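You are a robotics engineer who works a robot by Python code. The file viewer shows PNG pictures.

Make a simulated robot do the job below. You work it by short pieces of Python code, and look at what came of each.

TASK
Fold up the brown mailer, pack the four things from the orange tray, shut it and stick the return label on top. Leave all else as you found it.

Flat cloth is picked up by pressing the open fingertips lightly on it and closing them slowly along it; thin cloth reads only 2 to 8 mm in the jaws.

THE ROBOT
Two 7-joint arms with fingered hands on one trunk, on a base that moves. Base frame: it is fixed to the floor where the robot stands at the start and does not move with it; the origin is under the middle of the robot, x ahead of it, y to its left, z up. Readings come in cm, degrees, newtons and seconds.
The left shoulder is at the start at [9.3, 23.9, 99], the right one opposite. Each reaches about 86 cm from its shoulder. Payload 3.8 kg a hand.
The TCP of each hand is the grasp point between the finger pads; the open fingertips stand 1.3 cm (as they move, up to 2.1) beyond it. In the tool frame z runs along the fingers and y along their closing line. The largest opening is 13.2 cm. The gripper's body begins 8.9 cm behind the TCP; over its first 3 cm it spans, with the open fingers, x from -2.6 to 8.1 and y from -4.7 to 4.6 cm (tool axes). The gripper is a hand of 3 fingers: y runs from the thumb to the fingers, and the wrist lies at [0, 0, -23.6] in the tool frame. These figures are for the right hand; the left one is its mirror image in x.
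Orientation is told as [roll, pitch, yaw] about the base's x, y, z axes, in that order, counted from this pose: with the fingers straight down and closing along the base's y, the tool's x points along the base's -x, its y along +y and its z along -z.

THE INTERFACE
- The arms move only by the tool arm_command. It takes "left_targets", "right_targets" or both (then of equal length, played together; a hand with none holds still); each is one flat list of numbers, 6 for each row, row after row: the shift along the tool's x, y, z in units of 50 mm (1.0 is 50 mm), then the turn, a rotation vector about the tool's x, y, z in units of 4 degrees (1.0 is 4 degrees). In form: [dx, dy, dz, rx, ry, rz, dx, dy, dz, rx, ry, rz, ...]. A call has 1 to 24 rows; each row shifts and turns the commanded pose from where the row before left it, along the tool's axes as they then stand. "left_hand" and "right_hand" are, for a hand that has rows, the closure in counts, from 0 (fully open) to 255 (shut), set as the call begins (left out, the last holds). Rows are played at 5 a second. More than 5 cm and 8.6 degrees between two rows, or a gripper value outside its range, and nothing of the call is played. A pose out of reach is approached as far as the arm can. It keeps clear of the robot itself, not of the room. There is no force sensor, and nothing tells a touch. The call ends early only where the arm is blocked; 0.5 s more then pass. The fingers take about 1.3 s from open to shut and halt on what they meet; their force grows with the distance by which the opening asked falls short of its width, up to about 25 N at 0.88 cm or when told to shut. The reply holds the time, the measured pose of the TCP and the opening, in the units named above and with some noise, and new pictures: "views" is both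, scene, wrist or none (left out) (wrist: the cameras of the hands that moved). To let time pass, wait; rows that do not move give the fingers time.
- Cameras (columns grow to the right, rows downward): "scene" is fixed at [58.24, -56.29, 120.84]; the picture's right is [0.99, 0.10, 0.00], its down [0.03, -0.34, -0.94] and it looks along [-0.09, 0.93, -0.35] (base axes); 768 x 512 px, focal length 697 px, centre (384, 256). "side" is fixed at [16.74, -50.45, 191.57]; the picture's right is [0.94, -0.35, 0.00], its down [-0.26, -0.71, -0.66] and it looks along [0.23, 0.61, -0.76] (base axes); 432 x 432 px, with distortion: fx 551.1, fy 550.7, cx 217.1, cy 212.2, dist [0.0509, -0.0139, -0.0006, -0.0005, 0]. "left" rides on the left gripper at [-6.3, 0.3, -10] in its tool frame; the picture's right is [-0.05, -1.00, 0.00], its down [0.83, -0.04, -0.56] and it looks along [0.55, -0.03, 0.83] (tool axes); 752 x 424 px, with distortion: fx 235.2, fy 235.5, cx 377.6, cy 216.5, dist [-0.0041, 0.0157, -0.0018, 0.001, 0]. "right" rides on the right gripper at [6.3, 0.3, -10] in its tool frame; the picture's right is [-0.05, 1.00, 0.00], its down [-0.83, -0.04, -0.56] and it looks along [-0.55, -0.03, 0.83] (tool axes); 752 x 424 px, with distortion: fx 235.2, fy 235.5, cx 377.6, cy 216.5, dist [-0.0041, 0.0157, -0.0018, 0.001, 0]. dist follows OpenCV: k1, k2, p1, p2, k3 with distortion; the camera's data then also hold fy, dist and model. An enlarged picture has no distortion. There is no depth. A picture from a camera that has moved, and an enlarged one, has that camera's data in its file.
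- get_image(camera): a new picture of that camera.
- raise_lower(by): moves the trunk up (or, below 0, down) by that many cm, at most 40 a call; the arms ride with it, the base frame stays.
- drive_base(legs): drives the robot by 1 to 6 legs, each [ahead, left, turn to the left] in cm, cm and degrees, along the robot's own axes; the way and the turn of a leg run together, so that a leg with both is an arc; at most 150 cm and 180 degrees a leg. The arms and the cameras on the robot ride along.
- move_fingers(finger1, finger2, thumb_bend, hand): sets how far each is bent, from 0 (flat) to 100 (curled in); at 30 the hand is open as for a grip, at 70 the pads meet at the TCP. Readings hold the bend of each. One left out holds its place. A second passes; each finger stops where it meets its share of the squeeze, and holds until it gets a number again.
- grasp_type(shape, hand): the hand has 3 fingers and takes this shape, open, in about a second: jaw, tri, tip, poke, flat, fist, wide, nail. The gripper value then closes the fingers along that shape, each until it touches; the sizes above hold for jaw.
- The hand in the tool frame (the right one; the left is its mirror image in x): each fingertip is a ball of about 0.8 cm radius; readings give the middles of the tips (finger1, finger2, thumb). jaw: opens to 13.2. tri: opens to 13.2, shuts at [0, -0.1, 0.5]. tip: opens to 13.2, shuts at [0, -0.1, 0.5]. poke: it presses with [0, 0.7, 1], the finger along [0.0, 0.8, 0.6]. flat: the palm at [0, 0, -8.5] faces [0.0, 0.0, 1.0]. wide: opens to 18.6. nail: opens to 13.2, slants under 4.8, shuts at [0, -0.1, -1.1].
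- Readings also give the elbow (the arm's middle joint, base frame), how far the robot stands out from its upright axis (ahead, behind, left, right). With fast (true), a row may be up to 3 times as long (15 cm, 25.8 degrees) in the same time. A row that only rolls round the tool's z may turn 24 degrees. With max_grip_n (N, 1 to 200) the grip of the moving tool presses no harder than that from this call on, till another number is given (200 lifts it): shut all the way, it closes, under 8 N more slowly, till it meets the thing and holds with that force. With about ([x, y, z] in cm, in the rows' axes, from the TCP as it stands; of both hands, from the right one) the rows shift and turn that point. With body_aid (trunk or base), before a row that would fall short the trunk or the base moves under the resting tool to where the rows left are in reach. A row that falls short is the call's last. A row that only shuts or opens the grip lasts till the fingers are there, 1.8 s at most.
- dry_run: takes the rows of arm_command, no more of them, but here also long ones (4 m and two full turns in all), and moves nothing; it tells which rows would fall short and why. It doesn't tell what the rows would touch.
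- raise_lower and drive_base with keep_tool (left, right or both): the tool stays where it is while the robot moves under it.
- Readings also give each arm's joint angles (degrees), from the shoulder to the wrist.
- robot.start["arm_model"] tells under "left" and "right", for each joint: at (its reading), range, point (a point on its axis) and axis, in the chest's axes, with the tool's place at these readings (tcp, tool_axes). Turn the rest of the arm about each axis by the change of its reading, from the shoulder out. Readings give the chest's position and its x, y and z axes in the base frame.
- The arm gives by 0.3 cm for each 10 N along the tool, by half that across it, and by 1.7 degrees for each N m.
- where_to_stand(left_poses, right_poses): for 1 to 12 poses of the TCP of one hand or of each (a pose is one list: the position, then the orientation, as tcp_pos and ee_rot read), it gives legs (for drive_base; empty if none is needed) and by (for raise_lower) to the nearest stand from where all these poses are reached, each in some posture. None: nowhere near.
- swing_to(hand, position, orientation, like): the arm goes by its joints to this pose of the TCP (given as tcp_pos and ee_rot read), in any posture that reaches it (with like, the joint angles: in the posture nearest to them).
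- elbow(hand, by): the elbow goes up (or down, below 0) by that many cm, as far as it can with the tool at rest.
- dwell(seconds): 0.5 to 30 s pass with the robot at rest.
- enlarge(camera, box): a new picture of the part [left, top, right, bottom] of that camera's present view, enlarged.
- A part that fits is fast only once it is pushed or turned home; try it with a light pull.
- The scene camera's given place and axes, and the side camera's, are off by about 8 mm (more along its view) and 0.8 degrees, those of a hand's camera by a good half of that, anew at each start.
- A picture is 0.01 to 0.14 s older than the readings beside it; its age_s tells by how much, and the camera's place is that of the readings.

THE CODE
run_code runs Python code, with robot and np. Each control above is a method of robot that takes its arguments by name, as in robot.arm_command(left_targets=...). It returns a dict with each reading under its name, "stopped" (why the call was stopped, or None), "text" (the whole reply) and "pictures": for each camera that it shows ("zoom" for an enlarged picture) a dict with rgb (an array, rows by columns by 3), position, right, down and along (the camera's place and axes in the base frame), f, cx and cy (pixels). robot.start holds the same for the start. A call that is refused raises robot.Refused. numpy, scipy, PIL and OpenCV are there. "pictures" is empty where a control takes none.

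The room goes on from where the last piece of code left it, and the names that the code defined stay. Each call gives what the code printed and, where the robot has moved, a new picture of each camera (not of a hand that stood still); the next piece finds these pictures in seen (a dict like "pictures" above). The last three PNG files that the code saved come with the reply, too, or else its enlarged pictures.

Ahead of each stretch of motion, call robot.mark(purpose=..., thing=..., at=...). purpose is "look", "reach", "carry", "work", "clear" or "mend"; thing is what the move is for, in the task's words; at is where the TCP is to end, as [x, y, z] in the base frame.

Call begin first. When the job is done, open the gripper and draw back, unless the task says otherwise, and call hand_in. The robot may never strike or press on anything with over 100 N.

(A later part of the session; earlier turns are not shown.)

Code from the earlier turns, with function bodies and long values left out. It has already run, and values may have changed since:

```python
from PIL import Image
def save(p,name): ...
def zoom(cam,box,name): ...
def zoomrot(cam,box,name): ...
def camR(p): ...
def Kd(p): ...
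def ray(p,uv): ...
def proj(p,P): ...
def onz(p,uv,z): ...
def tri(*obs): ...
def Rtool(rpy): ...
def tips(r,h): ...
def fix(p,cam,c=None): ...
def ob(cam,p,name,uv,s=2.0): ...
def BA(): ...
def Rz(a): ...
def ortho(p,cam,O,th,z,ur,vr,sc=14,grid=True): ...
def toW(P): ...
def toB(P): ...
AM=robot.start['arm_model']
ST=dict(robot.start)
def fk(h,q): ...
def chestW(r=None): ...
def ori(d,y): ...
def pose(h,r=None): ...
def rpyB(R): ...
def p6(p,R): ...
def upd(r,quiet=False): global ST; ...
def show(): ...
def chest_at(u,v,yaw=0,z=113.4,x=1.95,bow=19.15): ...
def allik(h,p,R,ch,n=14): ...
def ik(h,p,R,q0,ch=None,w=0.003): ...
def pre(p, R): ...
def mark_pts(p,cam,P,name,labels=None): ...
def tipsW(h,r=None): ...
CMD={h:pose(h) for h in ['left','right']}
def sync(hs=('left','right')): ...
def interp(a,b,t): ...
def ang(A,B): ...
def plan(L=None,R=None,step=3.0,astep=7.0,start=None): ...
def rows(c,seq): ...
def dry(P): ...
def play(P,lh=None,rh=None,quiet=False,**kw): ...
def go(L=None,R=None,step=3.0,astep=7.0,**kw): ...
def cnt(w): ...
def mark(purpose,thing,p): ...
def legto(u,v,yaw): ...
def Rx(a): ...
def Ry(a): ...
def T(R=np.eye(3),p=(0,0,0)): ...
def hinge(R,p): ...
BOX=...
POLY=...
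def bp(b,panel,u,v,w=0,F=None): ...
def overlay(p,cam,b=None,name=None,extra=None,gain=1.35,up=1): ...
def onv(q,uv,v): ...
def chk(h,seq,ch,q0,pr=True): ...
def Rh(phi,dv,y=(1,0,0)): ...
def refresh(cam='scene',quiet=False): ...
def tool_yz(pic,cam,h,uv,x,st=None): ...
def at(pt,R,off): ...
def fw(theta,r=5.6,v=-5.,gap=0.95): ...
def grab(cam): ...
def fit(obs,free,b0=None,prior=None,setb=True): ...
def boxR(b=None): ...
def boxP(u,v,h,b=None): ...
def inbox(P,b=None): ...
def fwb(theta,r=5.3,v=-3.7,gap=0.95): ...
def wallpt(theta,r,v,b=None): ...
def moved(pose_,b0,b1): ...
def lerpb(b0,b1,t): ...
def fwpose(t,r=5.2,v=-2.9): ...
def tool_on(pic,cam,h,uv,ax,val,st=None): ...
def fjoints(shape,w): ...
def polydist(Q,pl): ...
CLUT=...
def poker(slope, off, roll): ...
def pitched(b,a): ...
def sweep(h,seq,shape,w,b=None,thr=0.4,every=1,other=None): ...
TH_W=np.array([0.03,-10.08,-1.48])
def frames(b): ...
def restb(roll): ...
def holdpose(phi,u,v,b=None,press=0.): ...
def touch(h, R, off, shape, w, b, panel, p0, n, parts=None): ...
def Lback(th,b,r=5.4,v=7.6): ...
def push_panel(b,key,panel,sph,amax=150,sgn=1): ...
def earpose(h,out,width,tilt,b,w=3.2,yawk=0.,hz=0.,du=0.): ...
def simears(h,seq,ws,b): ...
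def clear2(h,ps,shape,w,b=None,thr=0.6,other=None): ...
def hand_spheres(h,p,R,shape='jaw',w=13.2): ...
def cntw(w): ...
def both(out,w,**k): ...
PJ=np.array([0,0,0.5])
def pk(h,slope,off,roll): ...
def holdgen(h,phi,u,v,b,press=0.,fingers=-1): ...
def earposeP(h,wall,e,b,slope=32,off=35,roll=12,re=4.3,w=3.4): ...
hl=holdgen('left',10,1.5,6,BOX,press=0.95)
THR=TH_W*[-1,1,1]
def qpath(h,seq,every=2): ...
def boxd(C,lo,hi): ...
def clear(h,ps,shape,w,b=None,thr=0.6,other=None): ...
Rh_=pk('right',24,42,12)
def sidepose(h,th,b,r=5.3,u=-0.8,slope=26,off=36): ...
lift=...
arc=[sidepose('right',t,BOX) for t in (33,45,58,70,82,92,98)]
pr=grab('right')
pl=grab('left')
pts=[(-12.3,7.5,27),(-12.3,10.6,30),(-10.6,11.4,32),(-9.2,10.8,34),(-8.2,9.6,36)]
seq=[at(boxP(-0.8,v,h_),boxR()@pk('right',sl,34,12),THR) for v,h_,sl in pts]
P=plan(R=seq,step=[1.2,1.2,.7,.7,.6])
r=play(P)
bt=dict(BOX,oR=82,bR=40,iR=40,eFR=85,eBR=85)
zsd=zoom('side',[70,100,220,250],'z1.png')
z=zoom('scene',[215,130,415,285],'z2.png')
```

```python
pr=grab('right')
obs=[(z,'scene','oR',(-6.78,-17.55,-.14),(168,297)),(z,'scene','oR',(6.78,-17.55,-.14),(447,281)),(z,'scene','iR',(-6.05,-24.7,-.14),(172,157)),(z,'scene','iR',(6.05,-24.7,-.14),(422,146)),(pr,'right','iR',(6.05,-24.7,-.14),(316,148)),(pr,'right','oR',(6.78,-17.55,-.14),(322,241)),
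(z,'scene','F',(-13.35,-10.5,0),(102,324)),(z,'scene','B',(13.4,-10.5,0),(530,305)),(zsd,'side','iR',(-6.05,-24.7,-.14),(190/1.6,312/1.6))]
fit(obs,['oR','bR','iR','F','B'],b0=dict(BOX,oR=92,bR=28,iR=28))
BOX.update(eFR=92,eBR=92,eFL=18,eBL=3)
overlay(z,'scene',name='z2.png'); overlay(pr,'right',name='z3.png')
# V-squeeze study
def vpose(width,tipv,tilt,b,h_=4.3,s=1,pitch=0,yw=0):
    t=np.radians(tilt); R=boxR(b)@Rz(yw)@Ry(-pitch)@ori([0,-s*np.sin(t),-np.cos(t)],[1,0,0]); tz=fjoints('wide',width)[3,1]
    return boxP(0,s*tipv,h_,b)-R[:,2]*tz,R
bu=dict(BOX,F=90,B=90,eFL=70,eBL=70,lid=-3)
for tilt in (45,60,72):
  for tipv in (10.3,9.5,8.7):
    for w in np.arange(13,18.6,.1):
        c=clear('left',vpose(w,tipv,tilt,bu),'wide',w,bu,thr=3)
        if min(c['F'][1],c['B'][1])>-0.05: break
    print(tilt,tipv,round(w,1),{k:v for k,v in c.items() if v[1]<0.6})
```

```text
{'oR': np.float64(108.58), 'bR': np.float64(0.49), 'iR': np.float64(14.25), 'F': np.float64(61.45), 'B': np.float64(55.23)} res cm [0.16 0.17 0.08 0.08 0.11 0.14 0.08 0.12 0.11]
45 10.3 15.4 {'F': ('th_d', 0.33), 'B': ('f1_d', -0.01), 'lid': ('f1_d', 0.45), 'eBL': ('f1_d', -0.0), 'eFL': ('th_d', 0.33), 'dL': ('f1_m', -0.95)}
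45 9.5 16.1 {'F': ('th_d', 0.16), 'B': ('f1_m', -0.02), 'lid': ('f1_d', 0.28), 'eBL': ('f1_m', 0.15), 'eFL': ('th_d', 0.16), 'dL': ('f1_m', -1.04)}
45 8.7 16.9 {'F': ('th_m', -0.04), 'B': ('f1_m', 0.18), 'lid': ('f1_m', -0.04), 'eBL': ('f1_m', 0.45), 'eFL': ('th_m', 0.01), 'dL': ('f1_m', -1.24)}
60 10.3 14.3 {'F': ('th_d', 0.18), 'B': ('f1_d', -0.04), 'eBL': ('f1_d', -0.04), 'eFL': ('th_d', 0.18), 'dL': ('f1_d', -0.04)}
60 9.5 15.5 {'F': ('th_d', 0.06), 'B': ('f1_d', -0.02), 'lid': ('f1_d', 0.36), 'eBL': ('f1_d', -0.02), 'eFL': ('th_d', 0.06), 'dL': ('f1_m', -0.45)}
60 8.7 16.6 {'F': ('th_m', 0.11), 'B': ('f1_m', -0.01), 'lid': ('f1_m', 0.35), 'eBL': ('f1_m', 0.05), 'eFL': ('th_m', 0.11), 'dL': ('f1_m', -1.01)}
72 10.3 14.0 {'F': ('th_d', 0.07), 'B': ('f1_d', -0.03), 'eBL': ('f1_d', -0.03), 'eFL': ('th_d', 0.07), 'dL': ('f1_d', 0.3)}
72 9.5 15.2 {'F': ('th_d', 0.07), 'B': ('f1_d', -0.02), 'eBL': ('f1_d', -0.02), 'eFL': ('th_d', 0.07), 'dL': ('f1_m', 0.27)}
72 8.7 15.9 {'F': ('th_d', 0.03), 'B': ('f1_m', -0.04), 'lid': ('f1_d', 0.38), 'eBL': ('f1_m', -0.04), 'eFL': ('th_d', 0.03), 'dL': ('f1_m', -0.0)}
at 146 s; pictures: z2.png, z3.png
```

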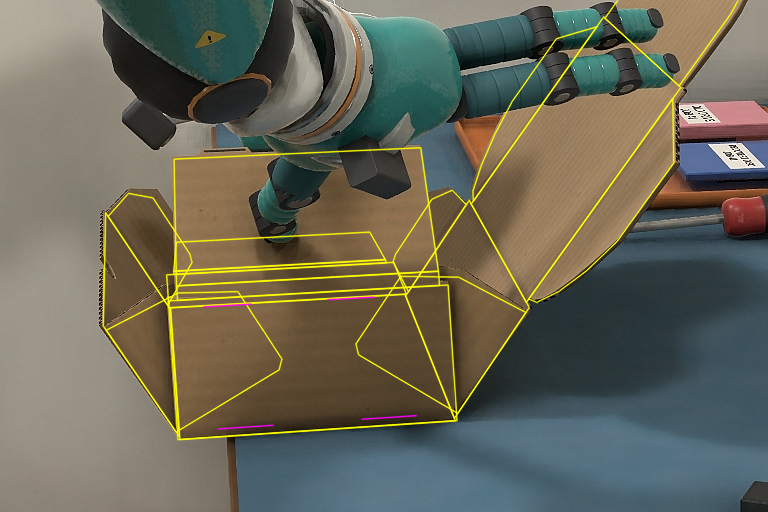

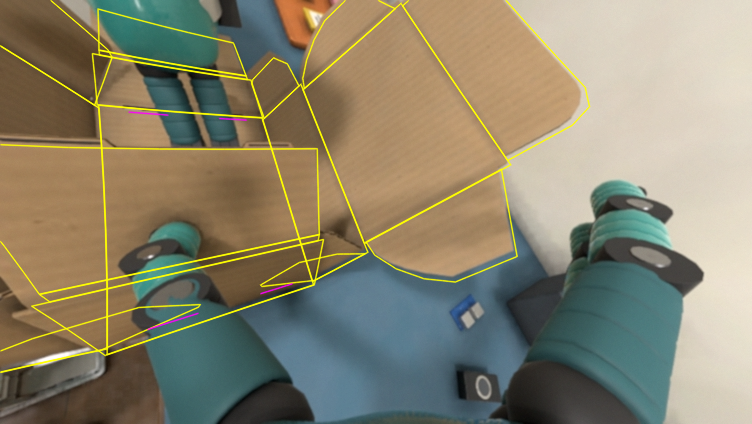

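```python
show()
ps=zoom('scene',[200,150,620,430],'a.png'); pd=grab('side'); pl=grab('left'); pr=grab('right')
overlay(pd,'side',name='b.png',up=2)
Image.fromarray(np.vstack([np.asarray(pl['rgb']),np.asarray(pr['rgb'])])).save('c.png')
```

```text
left p [-4.77  6.08 83.54] z [ 0.18 -0.01 -0.98] y [-0.   -1.    0.01] w 13.16 q [ 69.  57. -52. 121.  64. -94. -17.] elb [-20.  34. 104.]
right p [  1.78 -10.86  95.97] z [ 0.52  0.76 -0.39] y [ 0.82 -0.33  0.46] w 18.46 q [ 117.   65. -117.  125.  153.   26.    6.] elb [-17. -52. 123.]
at 146 s; pictures: a.png, b.png, c.png
```

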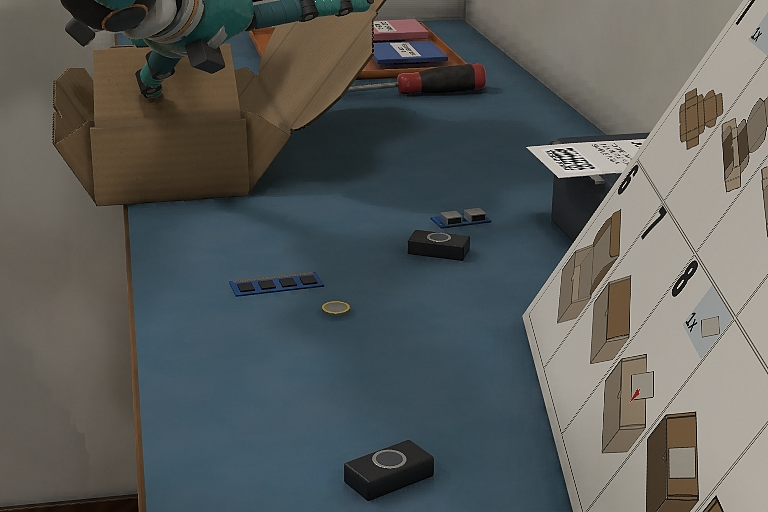

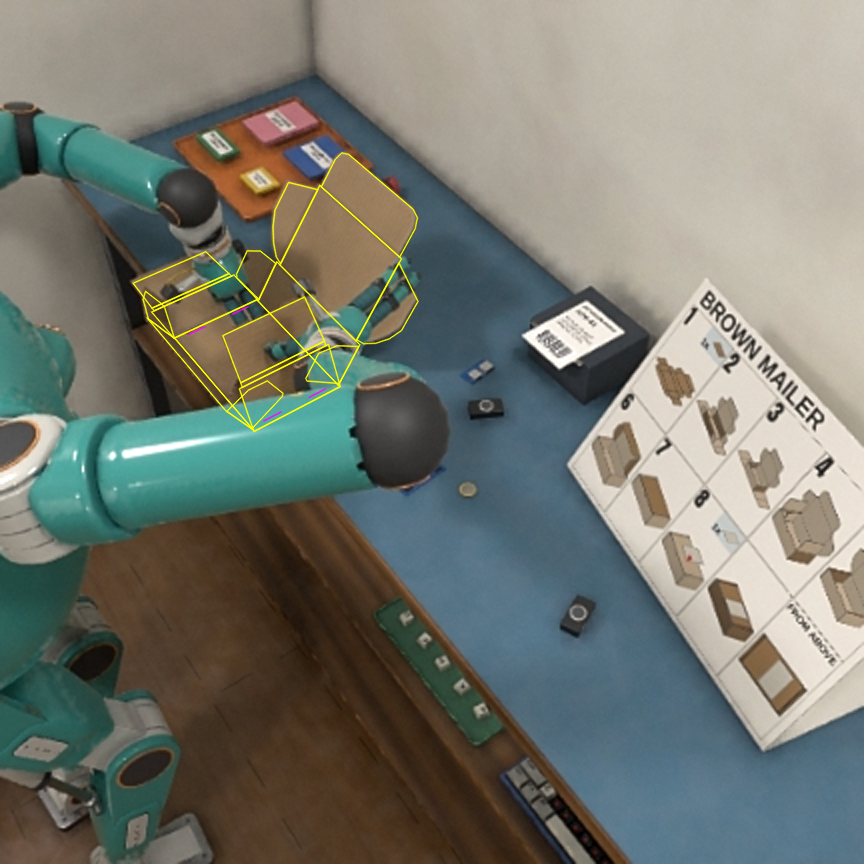

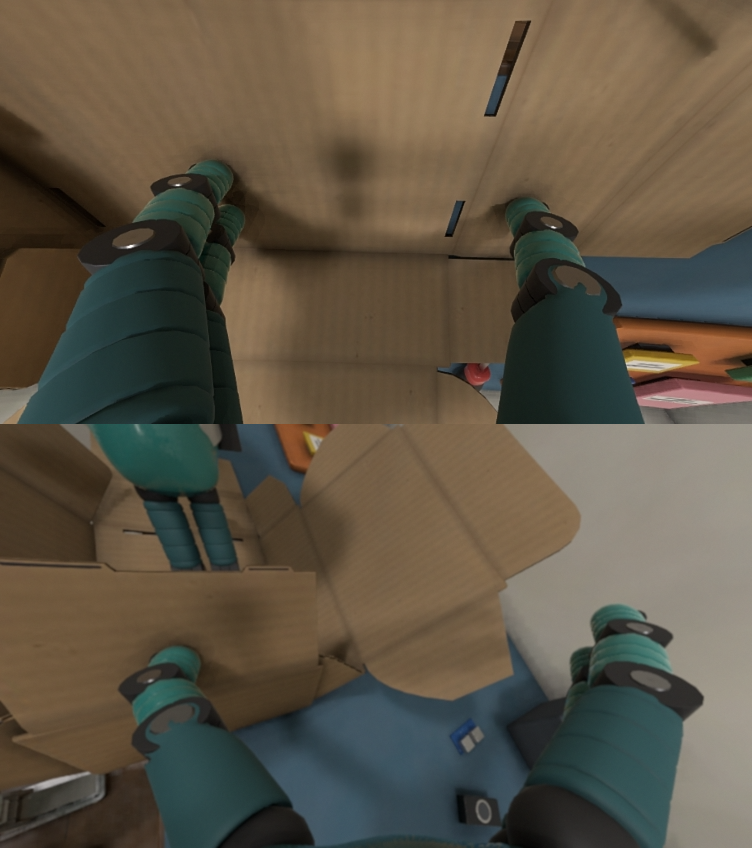

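```python
for w in (18.5,17,15.5,14.5,13.6,13.2,10,6,3,1):
    print(w,fjoints('wide',w).round(2).tolist())
print(ST.keys())
print(ST['text'][:1800])
print(AM['right']['range'])
print(CLUT)
```

```text
18.5 [[3.0, -9.0], [7.08, -5.88], [9.11, -3.17], [10.05, -1.27]]
17 [[3.0, -9.0], [6.71, -5.53], [8.51, -2.71], [9.3, -0.77]]
15.5 [[3.0, -9.0], [6.35, -5.18], [7.92, -2.25], [8.55, -0.27]]
14.5 [[3.0, -9.0], [6.11, -4.95], [7.52, -1.95], [8.05, 0.07]]
13.6 [[3.0, -9.0], [5.9, -4.74], [7.16, -1.67], [7.6, 0.37]]
13.2 [[3.0, -9.0], [5.8, -4.65], [7.0, -1.55], [7.4, 0.5]]
10 [[3.0, -9.0], [5.51, -4.48], [5.97, -1.46], [5.8, 0.53]]
6 [[3.0, -9.0], [5.05, -4.26], [4.63, -1.3], [3.8, 0.55]]
3 [[3.0, -9.0], [4.57, -4.09], [3.56, -1.11], [2.3, 0.55]]
1 [[3.0, -9.0], [4.25, -3.99], [2.82, -1.0], [1.3, 0.53]]
dict_keys(['stopped', 'text', 't', 'left_tcp_pos', 'left_ee_rot', 'left_width', 'left_shape', 'left_bend', 'left_fingertips', 'left_joint angles', 'left_elbow', 'right_tcp_pos', 'right_ee_rot', 'right_width', 'right_shape', 'right_bend', 'right_fingertips', 'right_joint angles', 'right_elbow', "right joints allow a turn about the tool's z of", 'trunk travel left (down, up)', 'robot x, y, heading', 'stands out', 'chest position', 'chest axes', 'pictures'])
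t: 145.9
left_tcp_pos: [31.65, 65.29, 83.54]
left_ee_rot: [0.5, 10.2, -165.2]
left_width: 13.16
left_shape: wide
left_bend: [30.0, 30.0, 30.0]
left_fingertips: [[-1.22, 7.45, 0.5], [1.24, 7.42, 0.5], [-0.03, -7.38, 0.44]]
left_joint angles: [69.0, 56.8, -52.0, 121.3, 64.3, -93.9, -17.0]
left_elbow: [9.93, 88.41, 103.9]
right_tcp_pos: [42.33, 50.61, 95.97]
right_ee_rot: [49.7, 52.6, -53.7]
right_width: 18.46
right_shape: wide
right_bend: [3.0, 3.0, 0.0]
right_fingertips: [[1.22, 10.04, -1.22], [-1.16, 10.17, -1.17], [0.02, -10.21, -1.63]]
right_joint angles: [117.0, 64.8, -117.0, 125.1, 152.9, 26.0, 5.9]
right_elbow: [34.78, 6.22, 123.25]
right joints allow a turn about the tool's z of: [180.0, -210.0]
trunk travel left (down, up): [-43.0, 5.1]
robot x, y, heading: [-6.83, 38.24, 14.8]
stands out: [60.0, 28.0, 51.0, 49.4]
chest position: [-5.07, 38.71, 113.77]
chest axes: [[0.916, 0.2439, -0.3186], [-0.2572, 0.9664, 0.0004], [0.308, 0.0816, 0.9479]]
[[-66.0, 170.0], [-23.0, 147.0], [-147.0, 147.0], [2.0, 144.0], [-164.0, 164.0], [-115.0, 115.0], [-172.0, 172.0]]
{'screwdr': ([(11, 21, 82.4), (16, 21.4, 82.7), (21, 21.7, 83.3), (24, 22, 83.6), (27, 22.2, 83.6), (30, 22.4, 83.6)], [0.4, 0.4, 1.3, 1.6, 1.7, 1.6]), 'block': ([(12.8, -25, 82.7), (15, -26, 82.7)], [1.6, 1.6]), 'pcb': ([(16, -19.5, 82.4), (19, -19.5, 82.4)], [1.2, 1.2]), 'ram': ([(-2, -30.7, 81.2), (0, -30.5, 81.2), (3, -30.2, 81.2)], [1.4, 1.4, 1.4])}
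at 146 s; pictures: none, as the robot has not moved
```

```python
b=dict(BOX); F=frames(b)
thR=tipsW('right')[2]
print('thumb in iR frame',(thR-F['iR'][:3,3])@F['iR'][:3,:3], inbox(thR))
def pinchL(b,r,u,tilt=None,pitch=8):
    F=frames(b); tilt=(b['oR']+b['bR']+b['iR']-90) if tilt is None else tilt
    R=boxR(b)@Ry(-pitch)@Rx(-tilt)@ori([0,0,-1],[0,-1,0])
    return at(bp(b,'iR',u,-(18.25+r),0,F),R,PJ)
oth=('right',*pose('right'),'wide',18.5)
for r,u in ((5.2,0),(5.2,1.2),(5.0,2),(4.6,2.5),(5.2,-3.5)):
    ps=pinchL(b,r,u); print(r,u,ps[0].round(1),ps[1][:,2].round(2),[clear('left',ps,'wide',w,b,0.3,oth) for w in (4,0.3)])
# right V poses
b2=dict(b,oR=90,bR=10,iR=15)
def vR(width,tipv,h_,du=0,tilt=72,b=b,yw=0,ro=0):
    p,R=vpose(width,tipv,tilt,b,h_,s=-1,pitch=ro,yw=yw); return p+boxR(b)@[du,0,0],R
for h_,du in ((2.4,0.5),(2.6,0.7),(2.4,0.9),(2.8,0.9)):
    ps=vR(18.5,9.9,h_,du); print(h_,du,clear('right',ps,'wide',18.5,b2,0.8))
b3=dict(b2,F=88.5,B=88.5,lid=0)
ps=vR(13.9,9.9,3.7); print(clear('right',ps,'wide',13.9,b3,0.8,('left',*pinchL(b3,5.2,0),'wide',0.3)))
q=ST['right_joint angles']
print(ik('right',*ps,q)); print(ik('right',*ps,[75,35,-50,105,65,-95,-10])); print(ik('right',*ps,[75,60,-70,90,120,60,0]))
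```

```text
thumb in iR frame [ -1.3  -20.47  -1.55] [-1.3  -8.56  9.72]
5.2 0 [-6.3 -5.5 94. ] [ 0.13 -0.55 -0.83] [{'other': ('f1_tip', 0.8)}, {'iR': ('f1_tip', -0.08), 'other': ('f1_tip', 1.28)}]
5.2 1.2 [-5.1 -5.5 94. ] [ 0.13 -0.55 -0.83] [{'other': ('f1_tip', 0.98)}, {'iR': ('f1_tip', -0.08), 'other': ('f1_tip', 1.41)}]
5.0 2 [-4.3 -5.5 93.8] [ 0.13 -0.55 -0.83] [{'other': ('f1_tip', 1.19)}, {'iR': ('f1_tip', -0.08), 'other': ('f1_tip', 1.57)}]
4.6 2.5 [-3.8 -5.7 93.5] [ 0.13 -0.55 -0.83] [{'other': ('f1_tip', 1.23)}, {'iR': ('f1_tip', -0.08), 'other': ('f1_tip', 1.57)}]
5.2 -3.5 [-9.8 -5.6 94. ] [ 0.13 -0.55 -0.83] [{'other': ('f2_tip', 1.29)}, {'iR': ('f1_tip', -0.08), 'other': ('f2_tip', 1.82)}]
2.4 0.5 {'F': ('th_d', -0.11), 'B': ('f1_d', -0.5), 'eBR': ('f1_d', -0.5), 'eFR': ('th_d', -0.11), 'oR': ('th_d', 0.67), 'table': ('f2_tip', 0.61)}
2.6 0.7 {'F': ('th_d', -0.27), 'B': ('f1_d', -0.46), 'lid': ('f1_d', 0.67), 'eBR': ('f1_d', -0.46), 'eFR': ('th_d', -0.27), 'dR': ('f1_d', 0.66), 'oR': ('th_d', 0.49)}
2.4 0.9 {'F': ('th_d', -0.34), 'B': ('f1_d', -0.33), 'eBR': ('f1_d', -0.33), 'eFR': ('th_d', -0.34), 'dR': ('f1_d', 0.74), 'oR': ('th_d', 0.32), 'table': ('f2_tip', 0.61)}
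2.8 0.9 {'F': ('th_d', -0.53), 'B': ('f1_d', -0.41), 'lid': ('f1_d', 0.48), 'eBR': ('f1_d', -0.41), 'eFR': ('th_d', -0.53), 'dR': ('f1_d', 0.39), 'oR': ('th_d', 0.32)}
{'F': ('th_d', -0.18), 'B': ('f1_d', -0.29), 'eBR': ('f1_d', -0.29), 'eFR': ('th_d', -0.18), 'dR': ('f1_d', 0.59), 'oR': ('f1_d', -0.45), 'bR': ('f1_d', 0.42)}
(array([ 72.67,  61.64, -79.41, 104.52, 164.  , -27.04, -14.27]), np.float64(7.097529332615993e-09), array([-20.27, -55.67, 105.58]))
(array([ 35.77,  28.49, -16.38, 103.  ,  94.22, -69.1 ,  28.9 ]), np.float64(1.126166768183397e-09), array([-30.98, -46.72,  86.13]))
(array([ 116.02,   46.41, -142.81,  103.56,   67.73,   48.64,  101.  ]), np.float64(1.0191842087201217e-08), array([-12.3 , -44.  , 120.14]))
at 146 s; pictures: none, as the robot has not moved
```

```python
pz=zoom('scene',[215,140,395,290],'z0.png'); overlay(pz,'scene',name='a.png',extra=[tipsW('right')[2]])
pz2=zoom('right',[0,100,420,380],'z1.png'); overlay(pz2,'right',name='b.png',extra=[tipsW('right')[2]])
overlay(pl,'left',name='c.png',up=1.5,extra=tipsW('left'))
```

```text
at 146 s; pictures: z1.png, b.png, c.png
```

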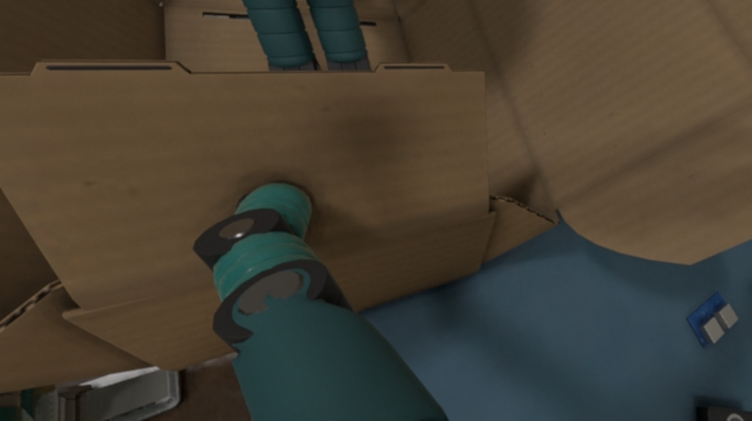

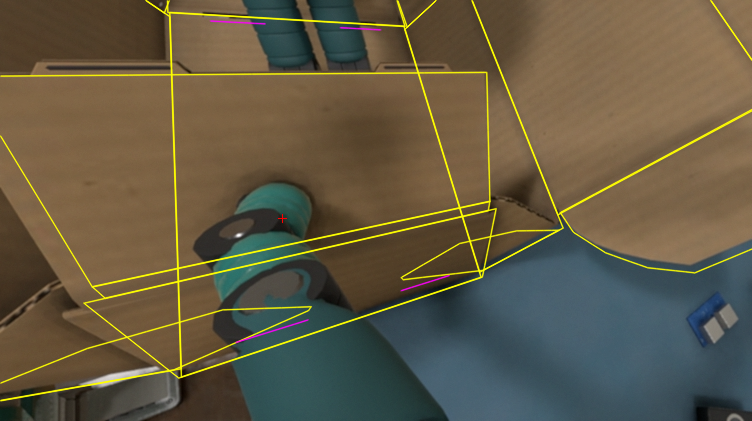

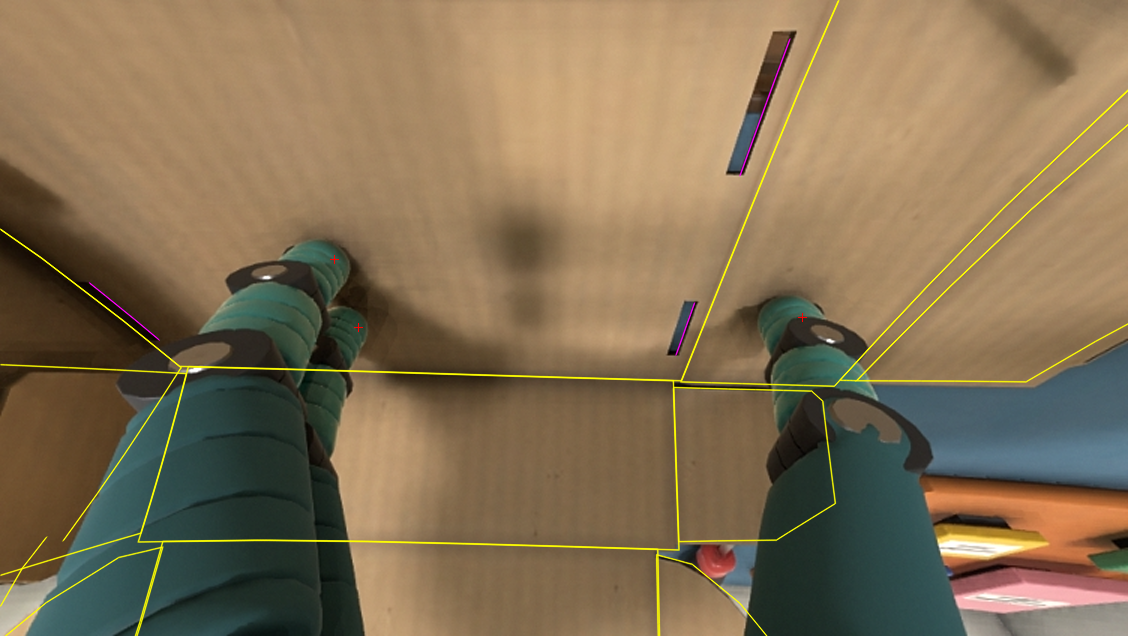

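```python
BOX.update(oR=105.5,bR=3,iR=12,eFR=112,eBR=112); b=dict(BOX); F=frames(b)
print((thR-F['iR'][:3,3])@F['iR'][:3,:3])
pg=pinchL(b,4.9,0.6,tilt=28); pa=(pg[0]-pg[1][:,2]*4.2,pg[1])
l0=CMD['left']; l1=(l0[0]+[0,0,1.0],l0[1]); l2=(boxP(0.8,4.0,9.5),interp(l0,pg,0.4)[1]); l3=(boxP(0.2,0.3,15.8),interp(l0,pg,0.85)[1])
r0=CMD['right']; r1=(r0[0]+boxR(b)@[0,-0.05,-0.25],r0[1])
P=plan([l1,l2,l3,pa,pg],[r1],step=[0.5,3,3,2.5,1.5]); print(len(P['left']))
ws=np.r_[13.2,np.linspace(12,3.6,5),[3.6]*20][:len(P['left'])]
sweep('left',P['left'],'wide',ws,b,0.8,other=oth); qpath('left',P['left']); dry(P)
```

```text
[ -1.3  -20.63  -1.08]
13
   left 0 {'base': ('f1_tip', -0.48), 'oL': ('th_tip', -0.53), 'table': ('th_tip', -0.24)}
   left 1 {'base': ('f1_tip', 0.0), 'oL': ('th_tip', -0.03), 'table': ('th_tip', 0.26)}
   left 10 {'other': ('f1_tip', 2.82)}
   left 11 {'other': ('f1_tip', 1.46)}
   left 12 {'other': ('f1_tip', 0.14)}
left q min [ 68.  51. -52. 121.  64. -93. -17.] max [ 73.  61. -34. 125.  87. -83. -13.] err 0.0 elbow z min 104.0 v ext 36.0
every row is in reach
left fingertips at the last pose, as now bent (base frame): [[34.2, 46.1, 96.9], [36.5, 46.8, 97.4], [32.6, 59.3, 90.3]]
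right fingertips at the last pose, as now bent (base frame): [[50.4, 49.2, 101.9], [51.3, 48.0, 100.0], [32.9, 50.5, 91.6]]
at 146 s; pictures: scene, side
```

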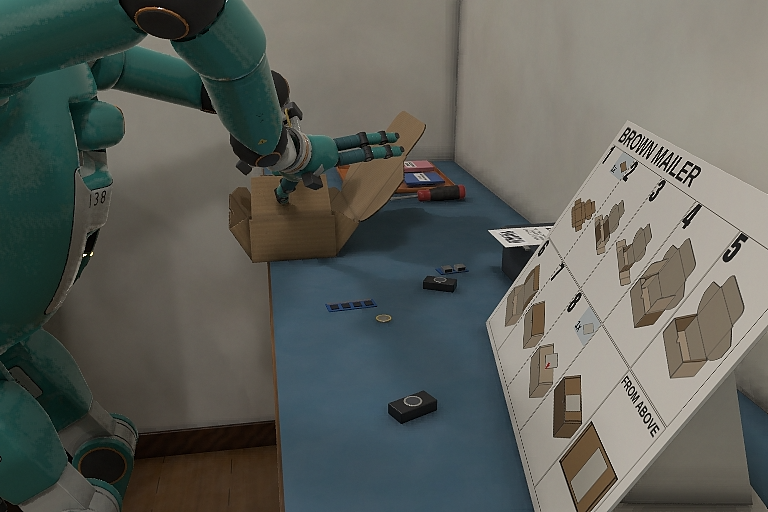

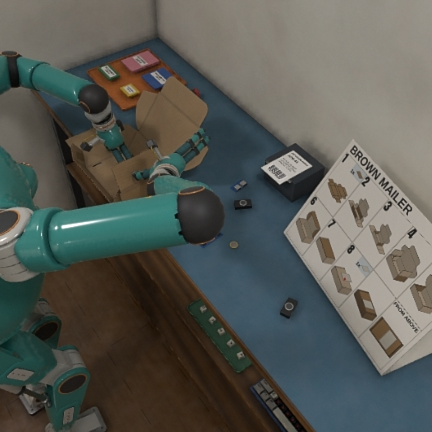

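```python
pg=pinchL(b,5.1,2.1,tilt=28); pa=(pg[0]-pg[1][:,2]*4.0,pg[1]); print(clear('left',pg,'wide',3.0,b,0.5,oth))
l3=(boxP(1.6,0.3,15.8),interp(l0,pg,0.85)[1]); l1=(l0[0]+[0,0,1.6],l0[1])
mark('reach','brown mailer: right side flap',pg[0])
P=plan([l1,l2,l3,pa],[r1],step=[0.8,3,3,2.5]); 
play({h:P[h][:2] for h in P},quiet=True)
play({'left':P['left'][2:]},lh=cntw(3.0))
pl=grab('left'); overlay(pl,'left',name='c.png',up=1.5,extra=tipsW('left'))
pz=zoom('scene',[215,140,395,290],'z0.png'); overlay(pz,'scene',name='a.png',extra=[tipsW('right')[2]])
pr=grab('right'); overlay(pr,'right',name='b.png',up=1.5)
```

```text
{'other': ('f1_tip', 1.1)}
left p [-4.83 -4.27 97.86] z [ 0.14 -0.46 -0.88] y [-0.04 -0.89  0.46] w 3.33 q [ 75.  54. -35. 121.  85. -86. -14.] elb [-18.  32. 106.]
right p [  1.85 -10.79  95.68] z [ 0.53  0.75 -0.39] y [ 0.82 -0.33  0.47] w 18.42 q [ 117.   65. -117.  125.  153.   27.    6.] elb [-17. -52. 123.]
 err left [-0.07 -0.04  0.23] 0.4
at 150 s; pictures: scene, left, side, z0.png, a.png, b.png
```

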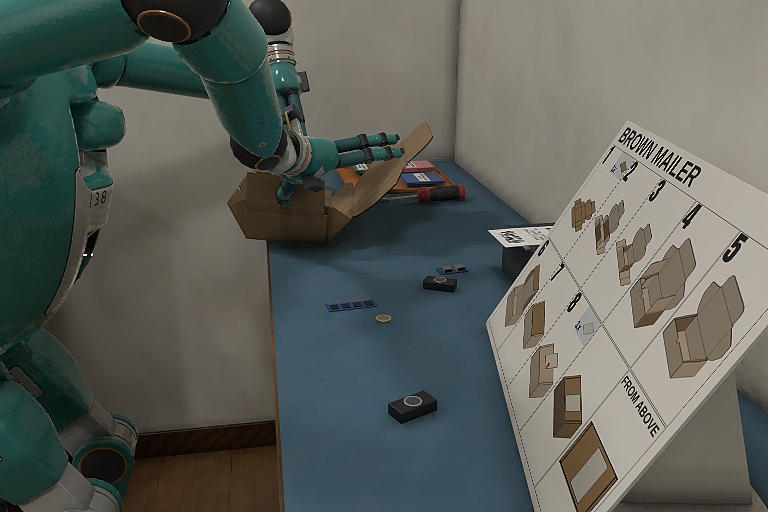

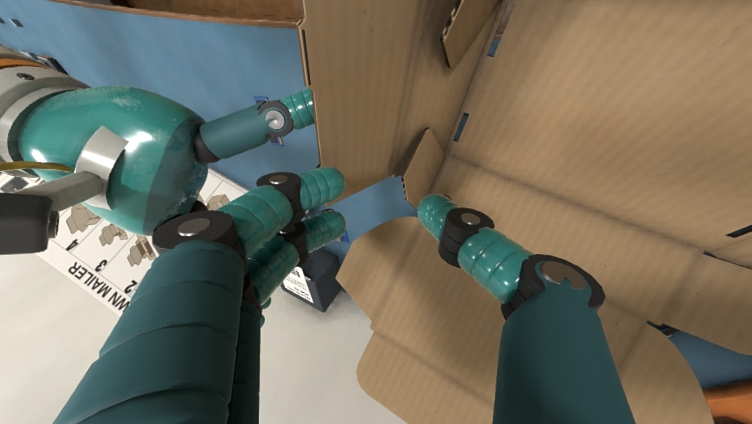

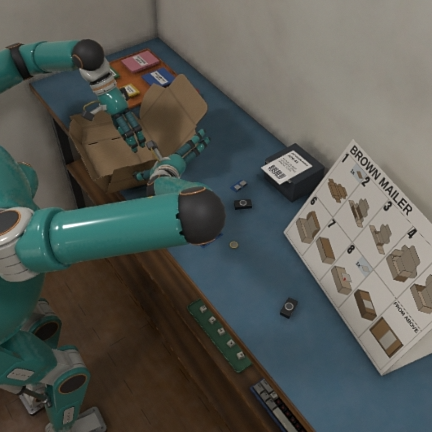

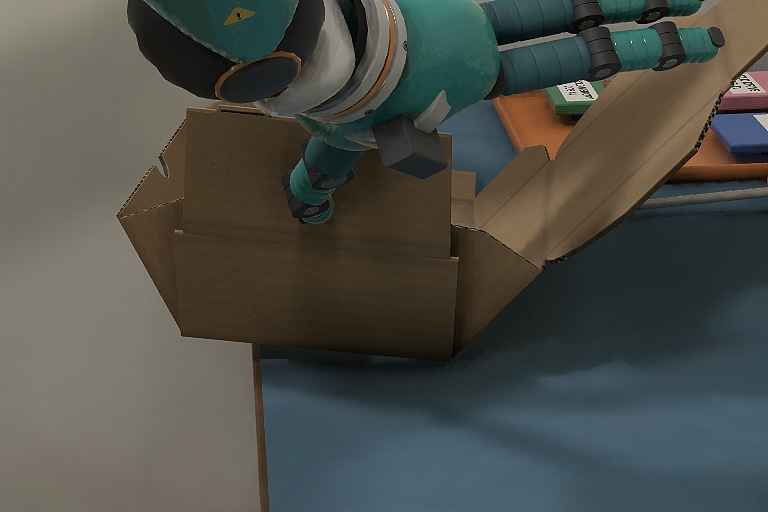

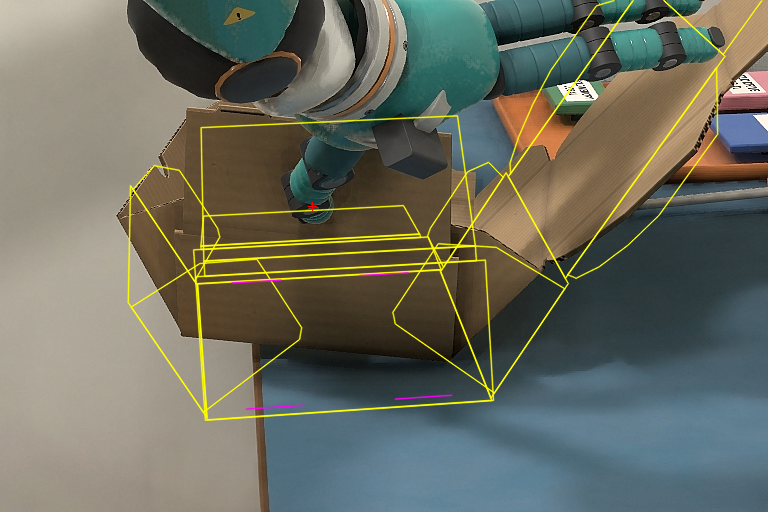

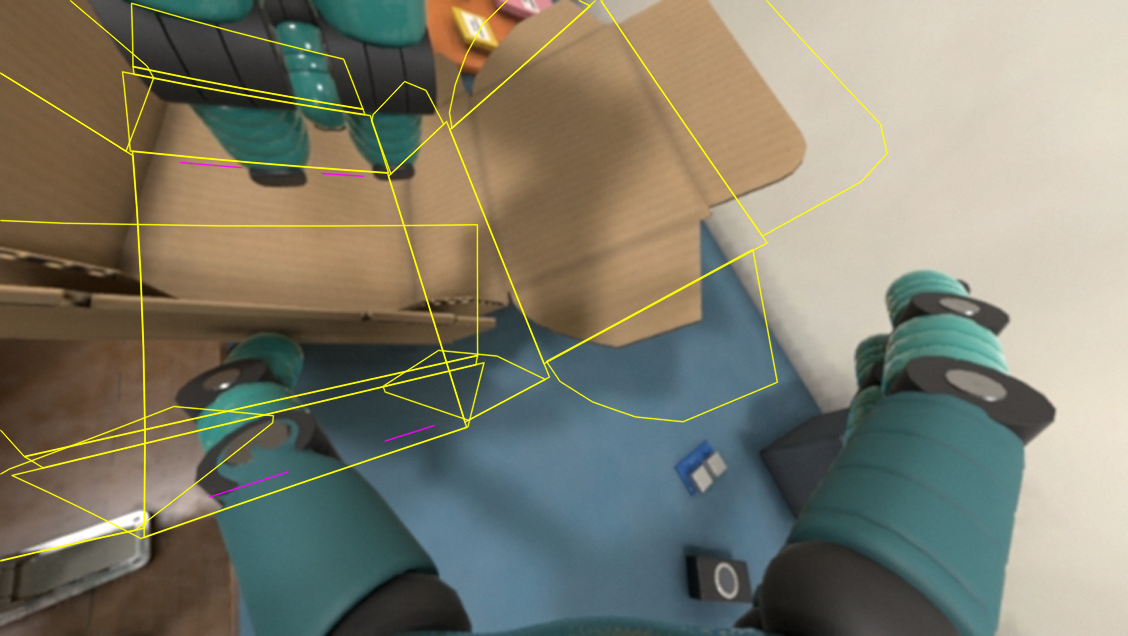

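```python
obs=[(pz,'scene','oR',(-6.78,-10.85,-0.1),(182,335)),(pz,'scene','oR',(6.78,-10.85,-0.1),(451,360)),
(pz,'scene','oR',(-6.78,-17.55,-0.1),(175,231)),(pz,'scene','oR',(6.78,-17.55,-0.1),(458,258)),
(pz,'scene','iR',(-6.05,-24.7,-0.1),(187,109)),(pz,'scene','iR',(6.05,-24.7,-0.1),(451,135)),
(pz,'scene','F',(-13.35,-10.5,0),(118,217)),(pz,'scene','B',(13.4,-10.5,0),(543,268)),
(pl,'left','iR',(6.05,-24.7),(320,166)),(pl,'left','base',(2.15,-10.15),(467,113)),(pl,'left','base',(4.87,-10.15),(458,141)),(pl,'left','base',(-2.15,-10.15),(494,56)),
(pl,'left','base',(4.87,10.15),(727,237)),(pl,'left','B',(6.7,10.5),(703,252)),(pl,'left','B',(13.4,9.65),(648,323)),(pl,'left','B',(13.4,-10.5),(417,213)),
(pr,'right','iR',(6.05,-24.7,0),(479/1.5,320/1.5)),(pr,'right','oR',(6.78,-17.55,0),(495/1.5,323/1.5)),(pr,'right','lid',(26.35,-9.65),(703/1.5,215/1.5))]
b=fit(obs,['u','v','yaw','z','pitch','roll','F','B','lid','oR','iR'],dict(BOX,v=5,yaw=10,oR=75,bR=2,iR=5,eFR=90,eBR=90))
overlay(pl,'left',name='c.png',up=1.5); overlay(pz,'scene',name='a.png'); pd=grab('side'); overlay(pd,'side',name='b.png',up=2)
F=frames(b); thR=tipsW('right')[2]; print((thR-F['iR'][:3,3])@F['iR'][:3,:3])
for k in ('base','iL','oL','B','F'): print(k,[bp(b,k,*x).round(1).tolist() for x in POLY[k]])
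```

```text
{'u': np.float64(-5.58), 'v': np.float64(7.07), 'yaw': np.float64(-9.25), 'z': np.float64(82.99), 'pitch': np.float64(4.7), 'roll': np.float64(0.07), 'F': np.float64(60.09), 'B': np.float64(50.86), 'lid': np.float64(-4.12), 'oR': np.float64(70.05), 'iR': np.float64(-13.35)} res cm [0.1  0.19 0.15 0.41 0.69 0.48 0.01 0.36 2.39 0.18 0.09 0.02 0.05 0.07 0.23 0.16 0.85 2.25 0.65]
[  0.06 -20.86  -1.17]
base [[-13.9, -2.6, 83.5], [-0.7, -4.7, 82.4], [2.8, 16.7, 82.5], [-10.4, 18.8, 83.5]]
iL [[-8.9, 26.1, 83.5], [3.6, 24.1, 82.5], [4.3, 30.5, 82.5], [-7.6, 32.4, 83.5]]
oL [[-10.5, 18.9, 83.6], [2.8, 16.7, 82.4], [3.9, 23.3, 82.5], [-9.4, 25.5, 83.6]]
B [[-0.7, -4.4, 82.4], [3.9, -5.1, 87.3], [7.3, 15.6, 87.3], [2.7, 16.4, 82.4]]
F [[-13.9, -2.2, 83.5], [-16.7, -1.8, 89.5], [-13.3, 19.0, 89.6], [-10.5, 18.5, 83.5]]
at 150 s; pictures: c.png, a.png, b.png
```

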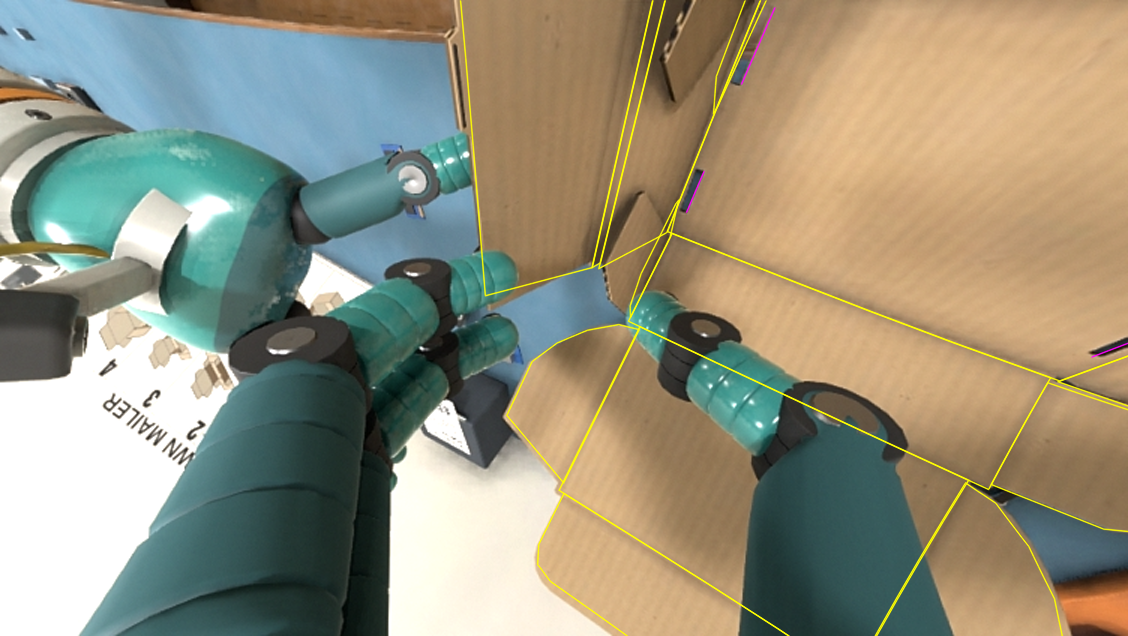

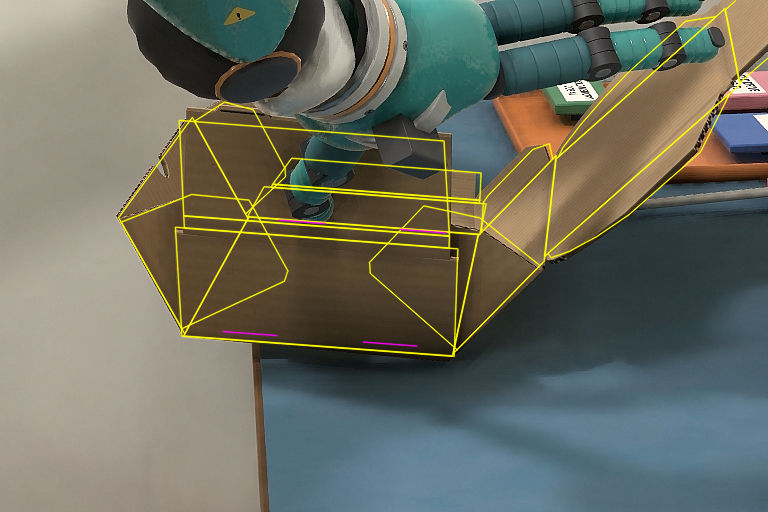

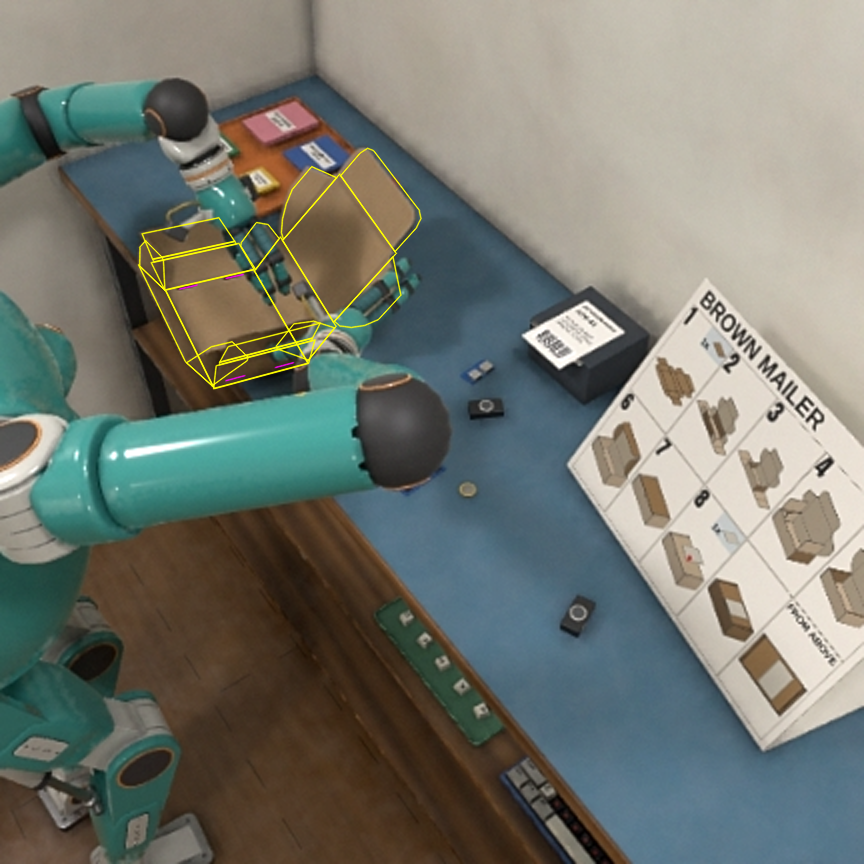

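```python
obs2=[o for i,o in enumerate(obs) if i not in (8,17)]
b=fit(obs2,['u','v','yaw','z','pitch','roll','F','B','lid','oR','iR'],dict(BOX,iR=0,bR=1))
F=frames(b); print((thR-F['iR'][:3,3])@F['iR'][:3,:3])
for k in ('base','iR','oR'): print(k,[bp(b,k,*x).round(1).tolist() for x in POLY[k]])
overlay(pl,'left',name='c.png',up=1.5); overlay(pz,'scene',name='a.png'); overlay(pr,'right',name='b.png',up=1.5); print(tipsW('left'))
```

```text
{'u': np.float64(-5.59), 'v': np.float64(7.1), 'yaw': np.float64(-9.29), 'z': np.float64(82.96), 'pitch': np.float64(5.59), 'roll': np.float64(0.7), 'F': np.float64(59.58), 'B': np.float64(52.28), 'lid': np.float64(-2.71), 'oR': np.float64(68.67), 'iR': np.float64(-0.02)} res cm [0.13 0.12 0.03 0.03 0.07 0.12 0.03 0.17 0.25 0.08 0.08 0.11 0.05 0.25 0.26 0.42 0.53]
[ -0.05 -20.75  -1.33]
base [[-13.9, -2.5, 83.5], [-0.8, -4.7, 82.2], [2.8, 16.7, 82.4], [-10.4, 18.9, 83.7]]
iR [[-13.4, -5.4, 90.3], [-0.9, -7.5, 89.0], [-1.0, -9.8, 95.1], [-12.9, -7.8, 96.2]]
oR [[-14.0, -2.5, 83.5], [-0.7, -4.7, 82.2], [-0.5, -7.3, 88.4], [-13.8, -5.1, 89.7]]
[[-6.02 -6.33 98.12]
 [-3.7  -6.19 98.61]
 [-4.7  -2.14 96.33]]
at 150 s; pictures: c.png, a.png, b.png
```

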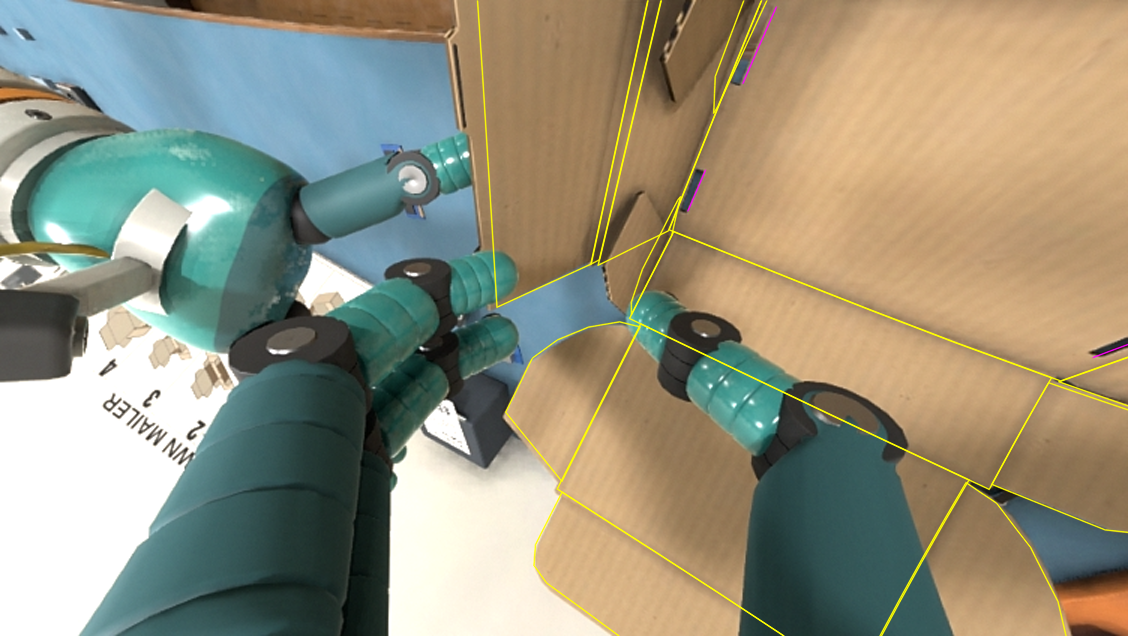

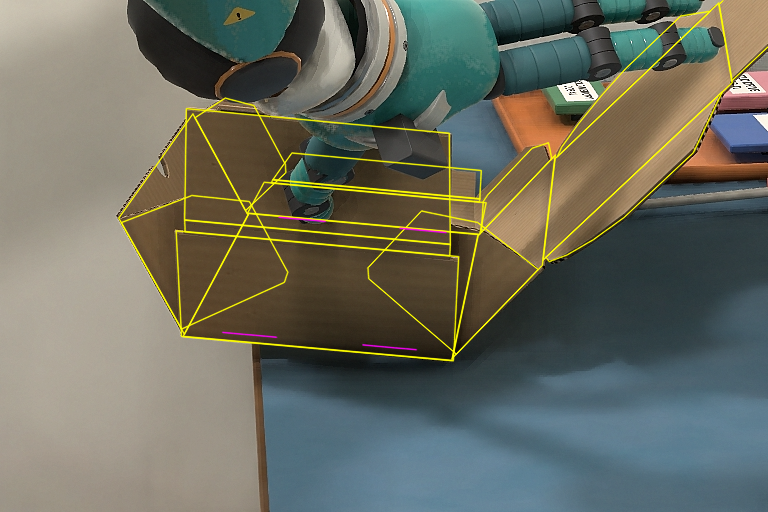

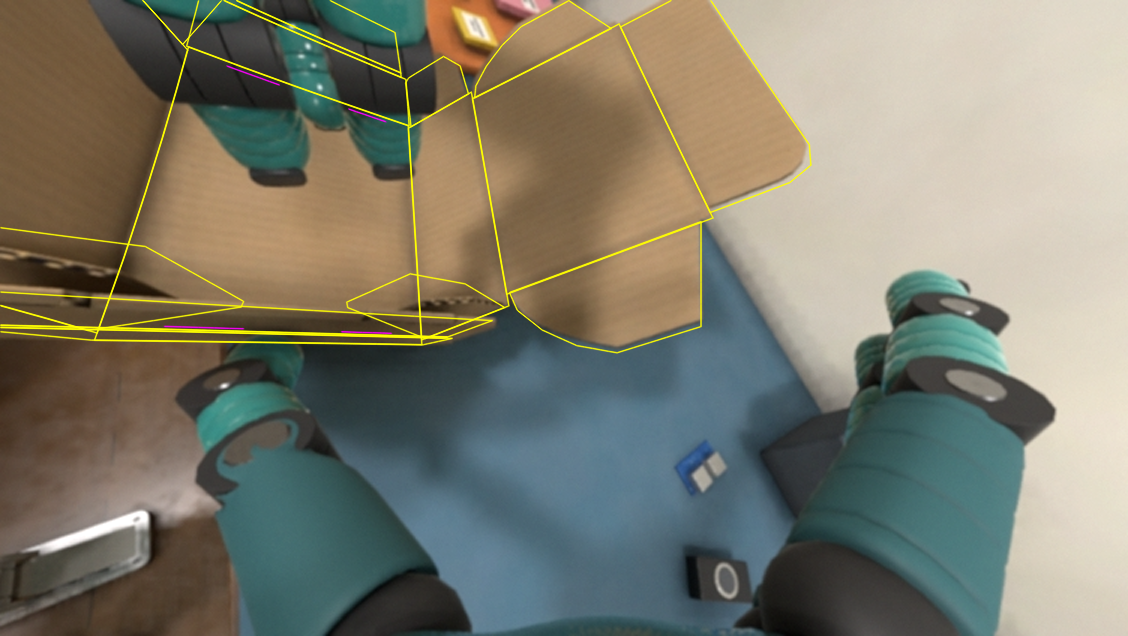

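```python
pz=zoom('scene',[215,140,395,290],'z0.png'); overlay(pz,'scene',name='a.png'); pl=grab('left'); overlay(pl,'left',name='c.png',up=1.5); pr=grab('right'); overlay(pr,'right',name='b.png',up=1.5)
```

```text
at 150 s; pictures: a.png, c.png, b.png
```

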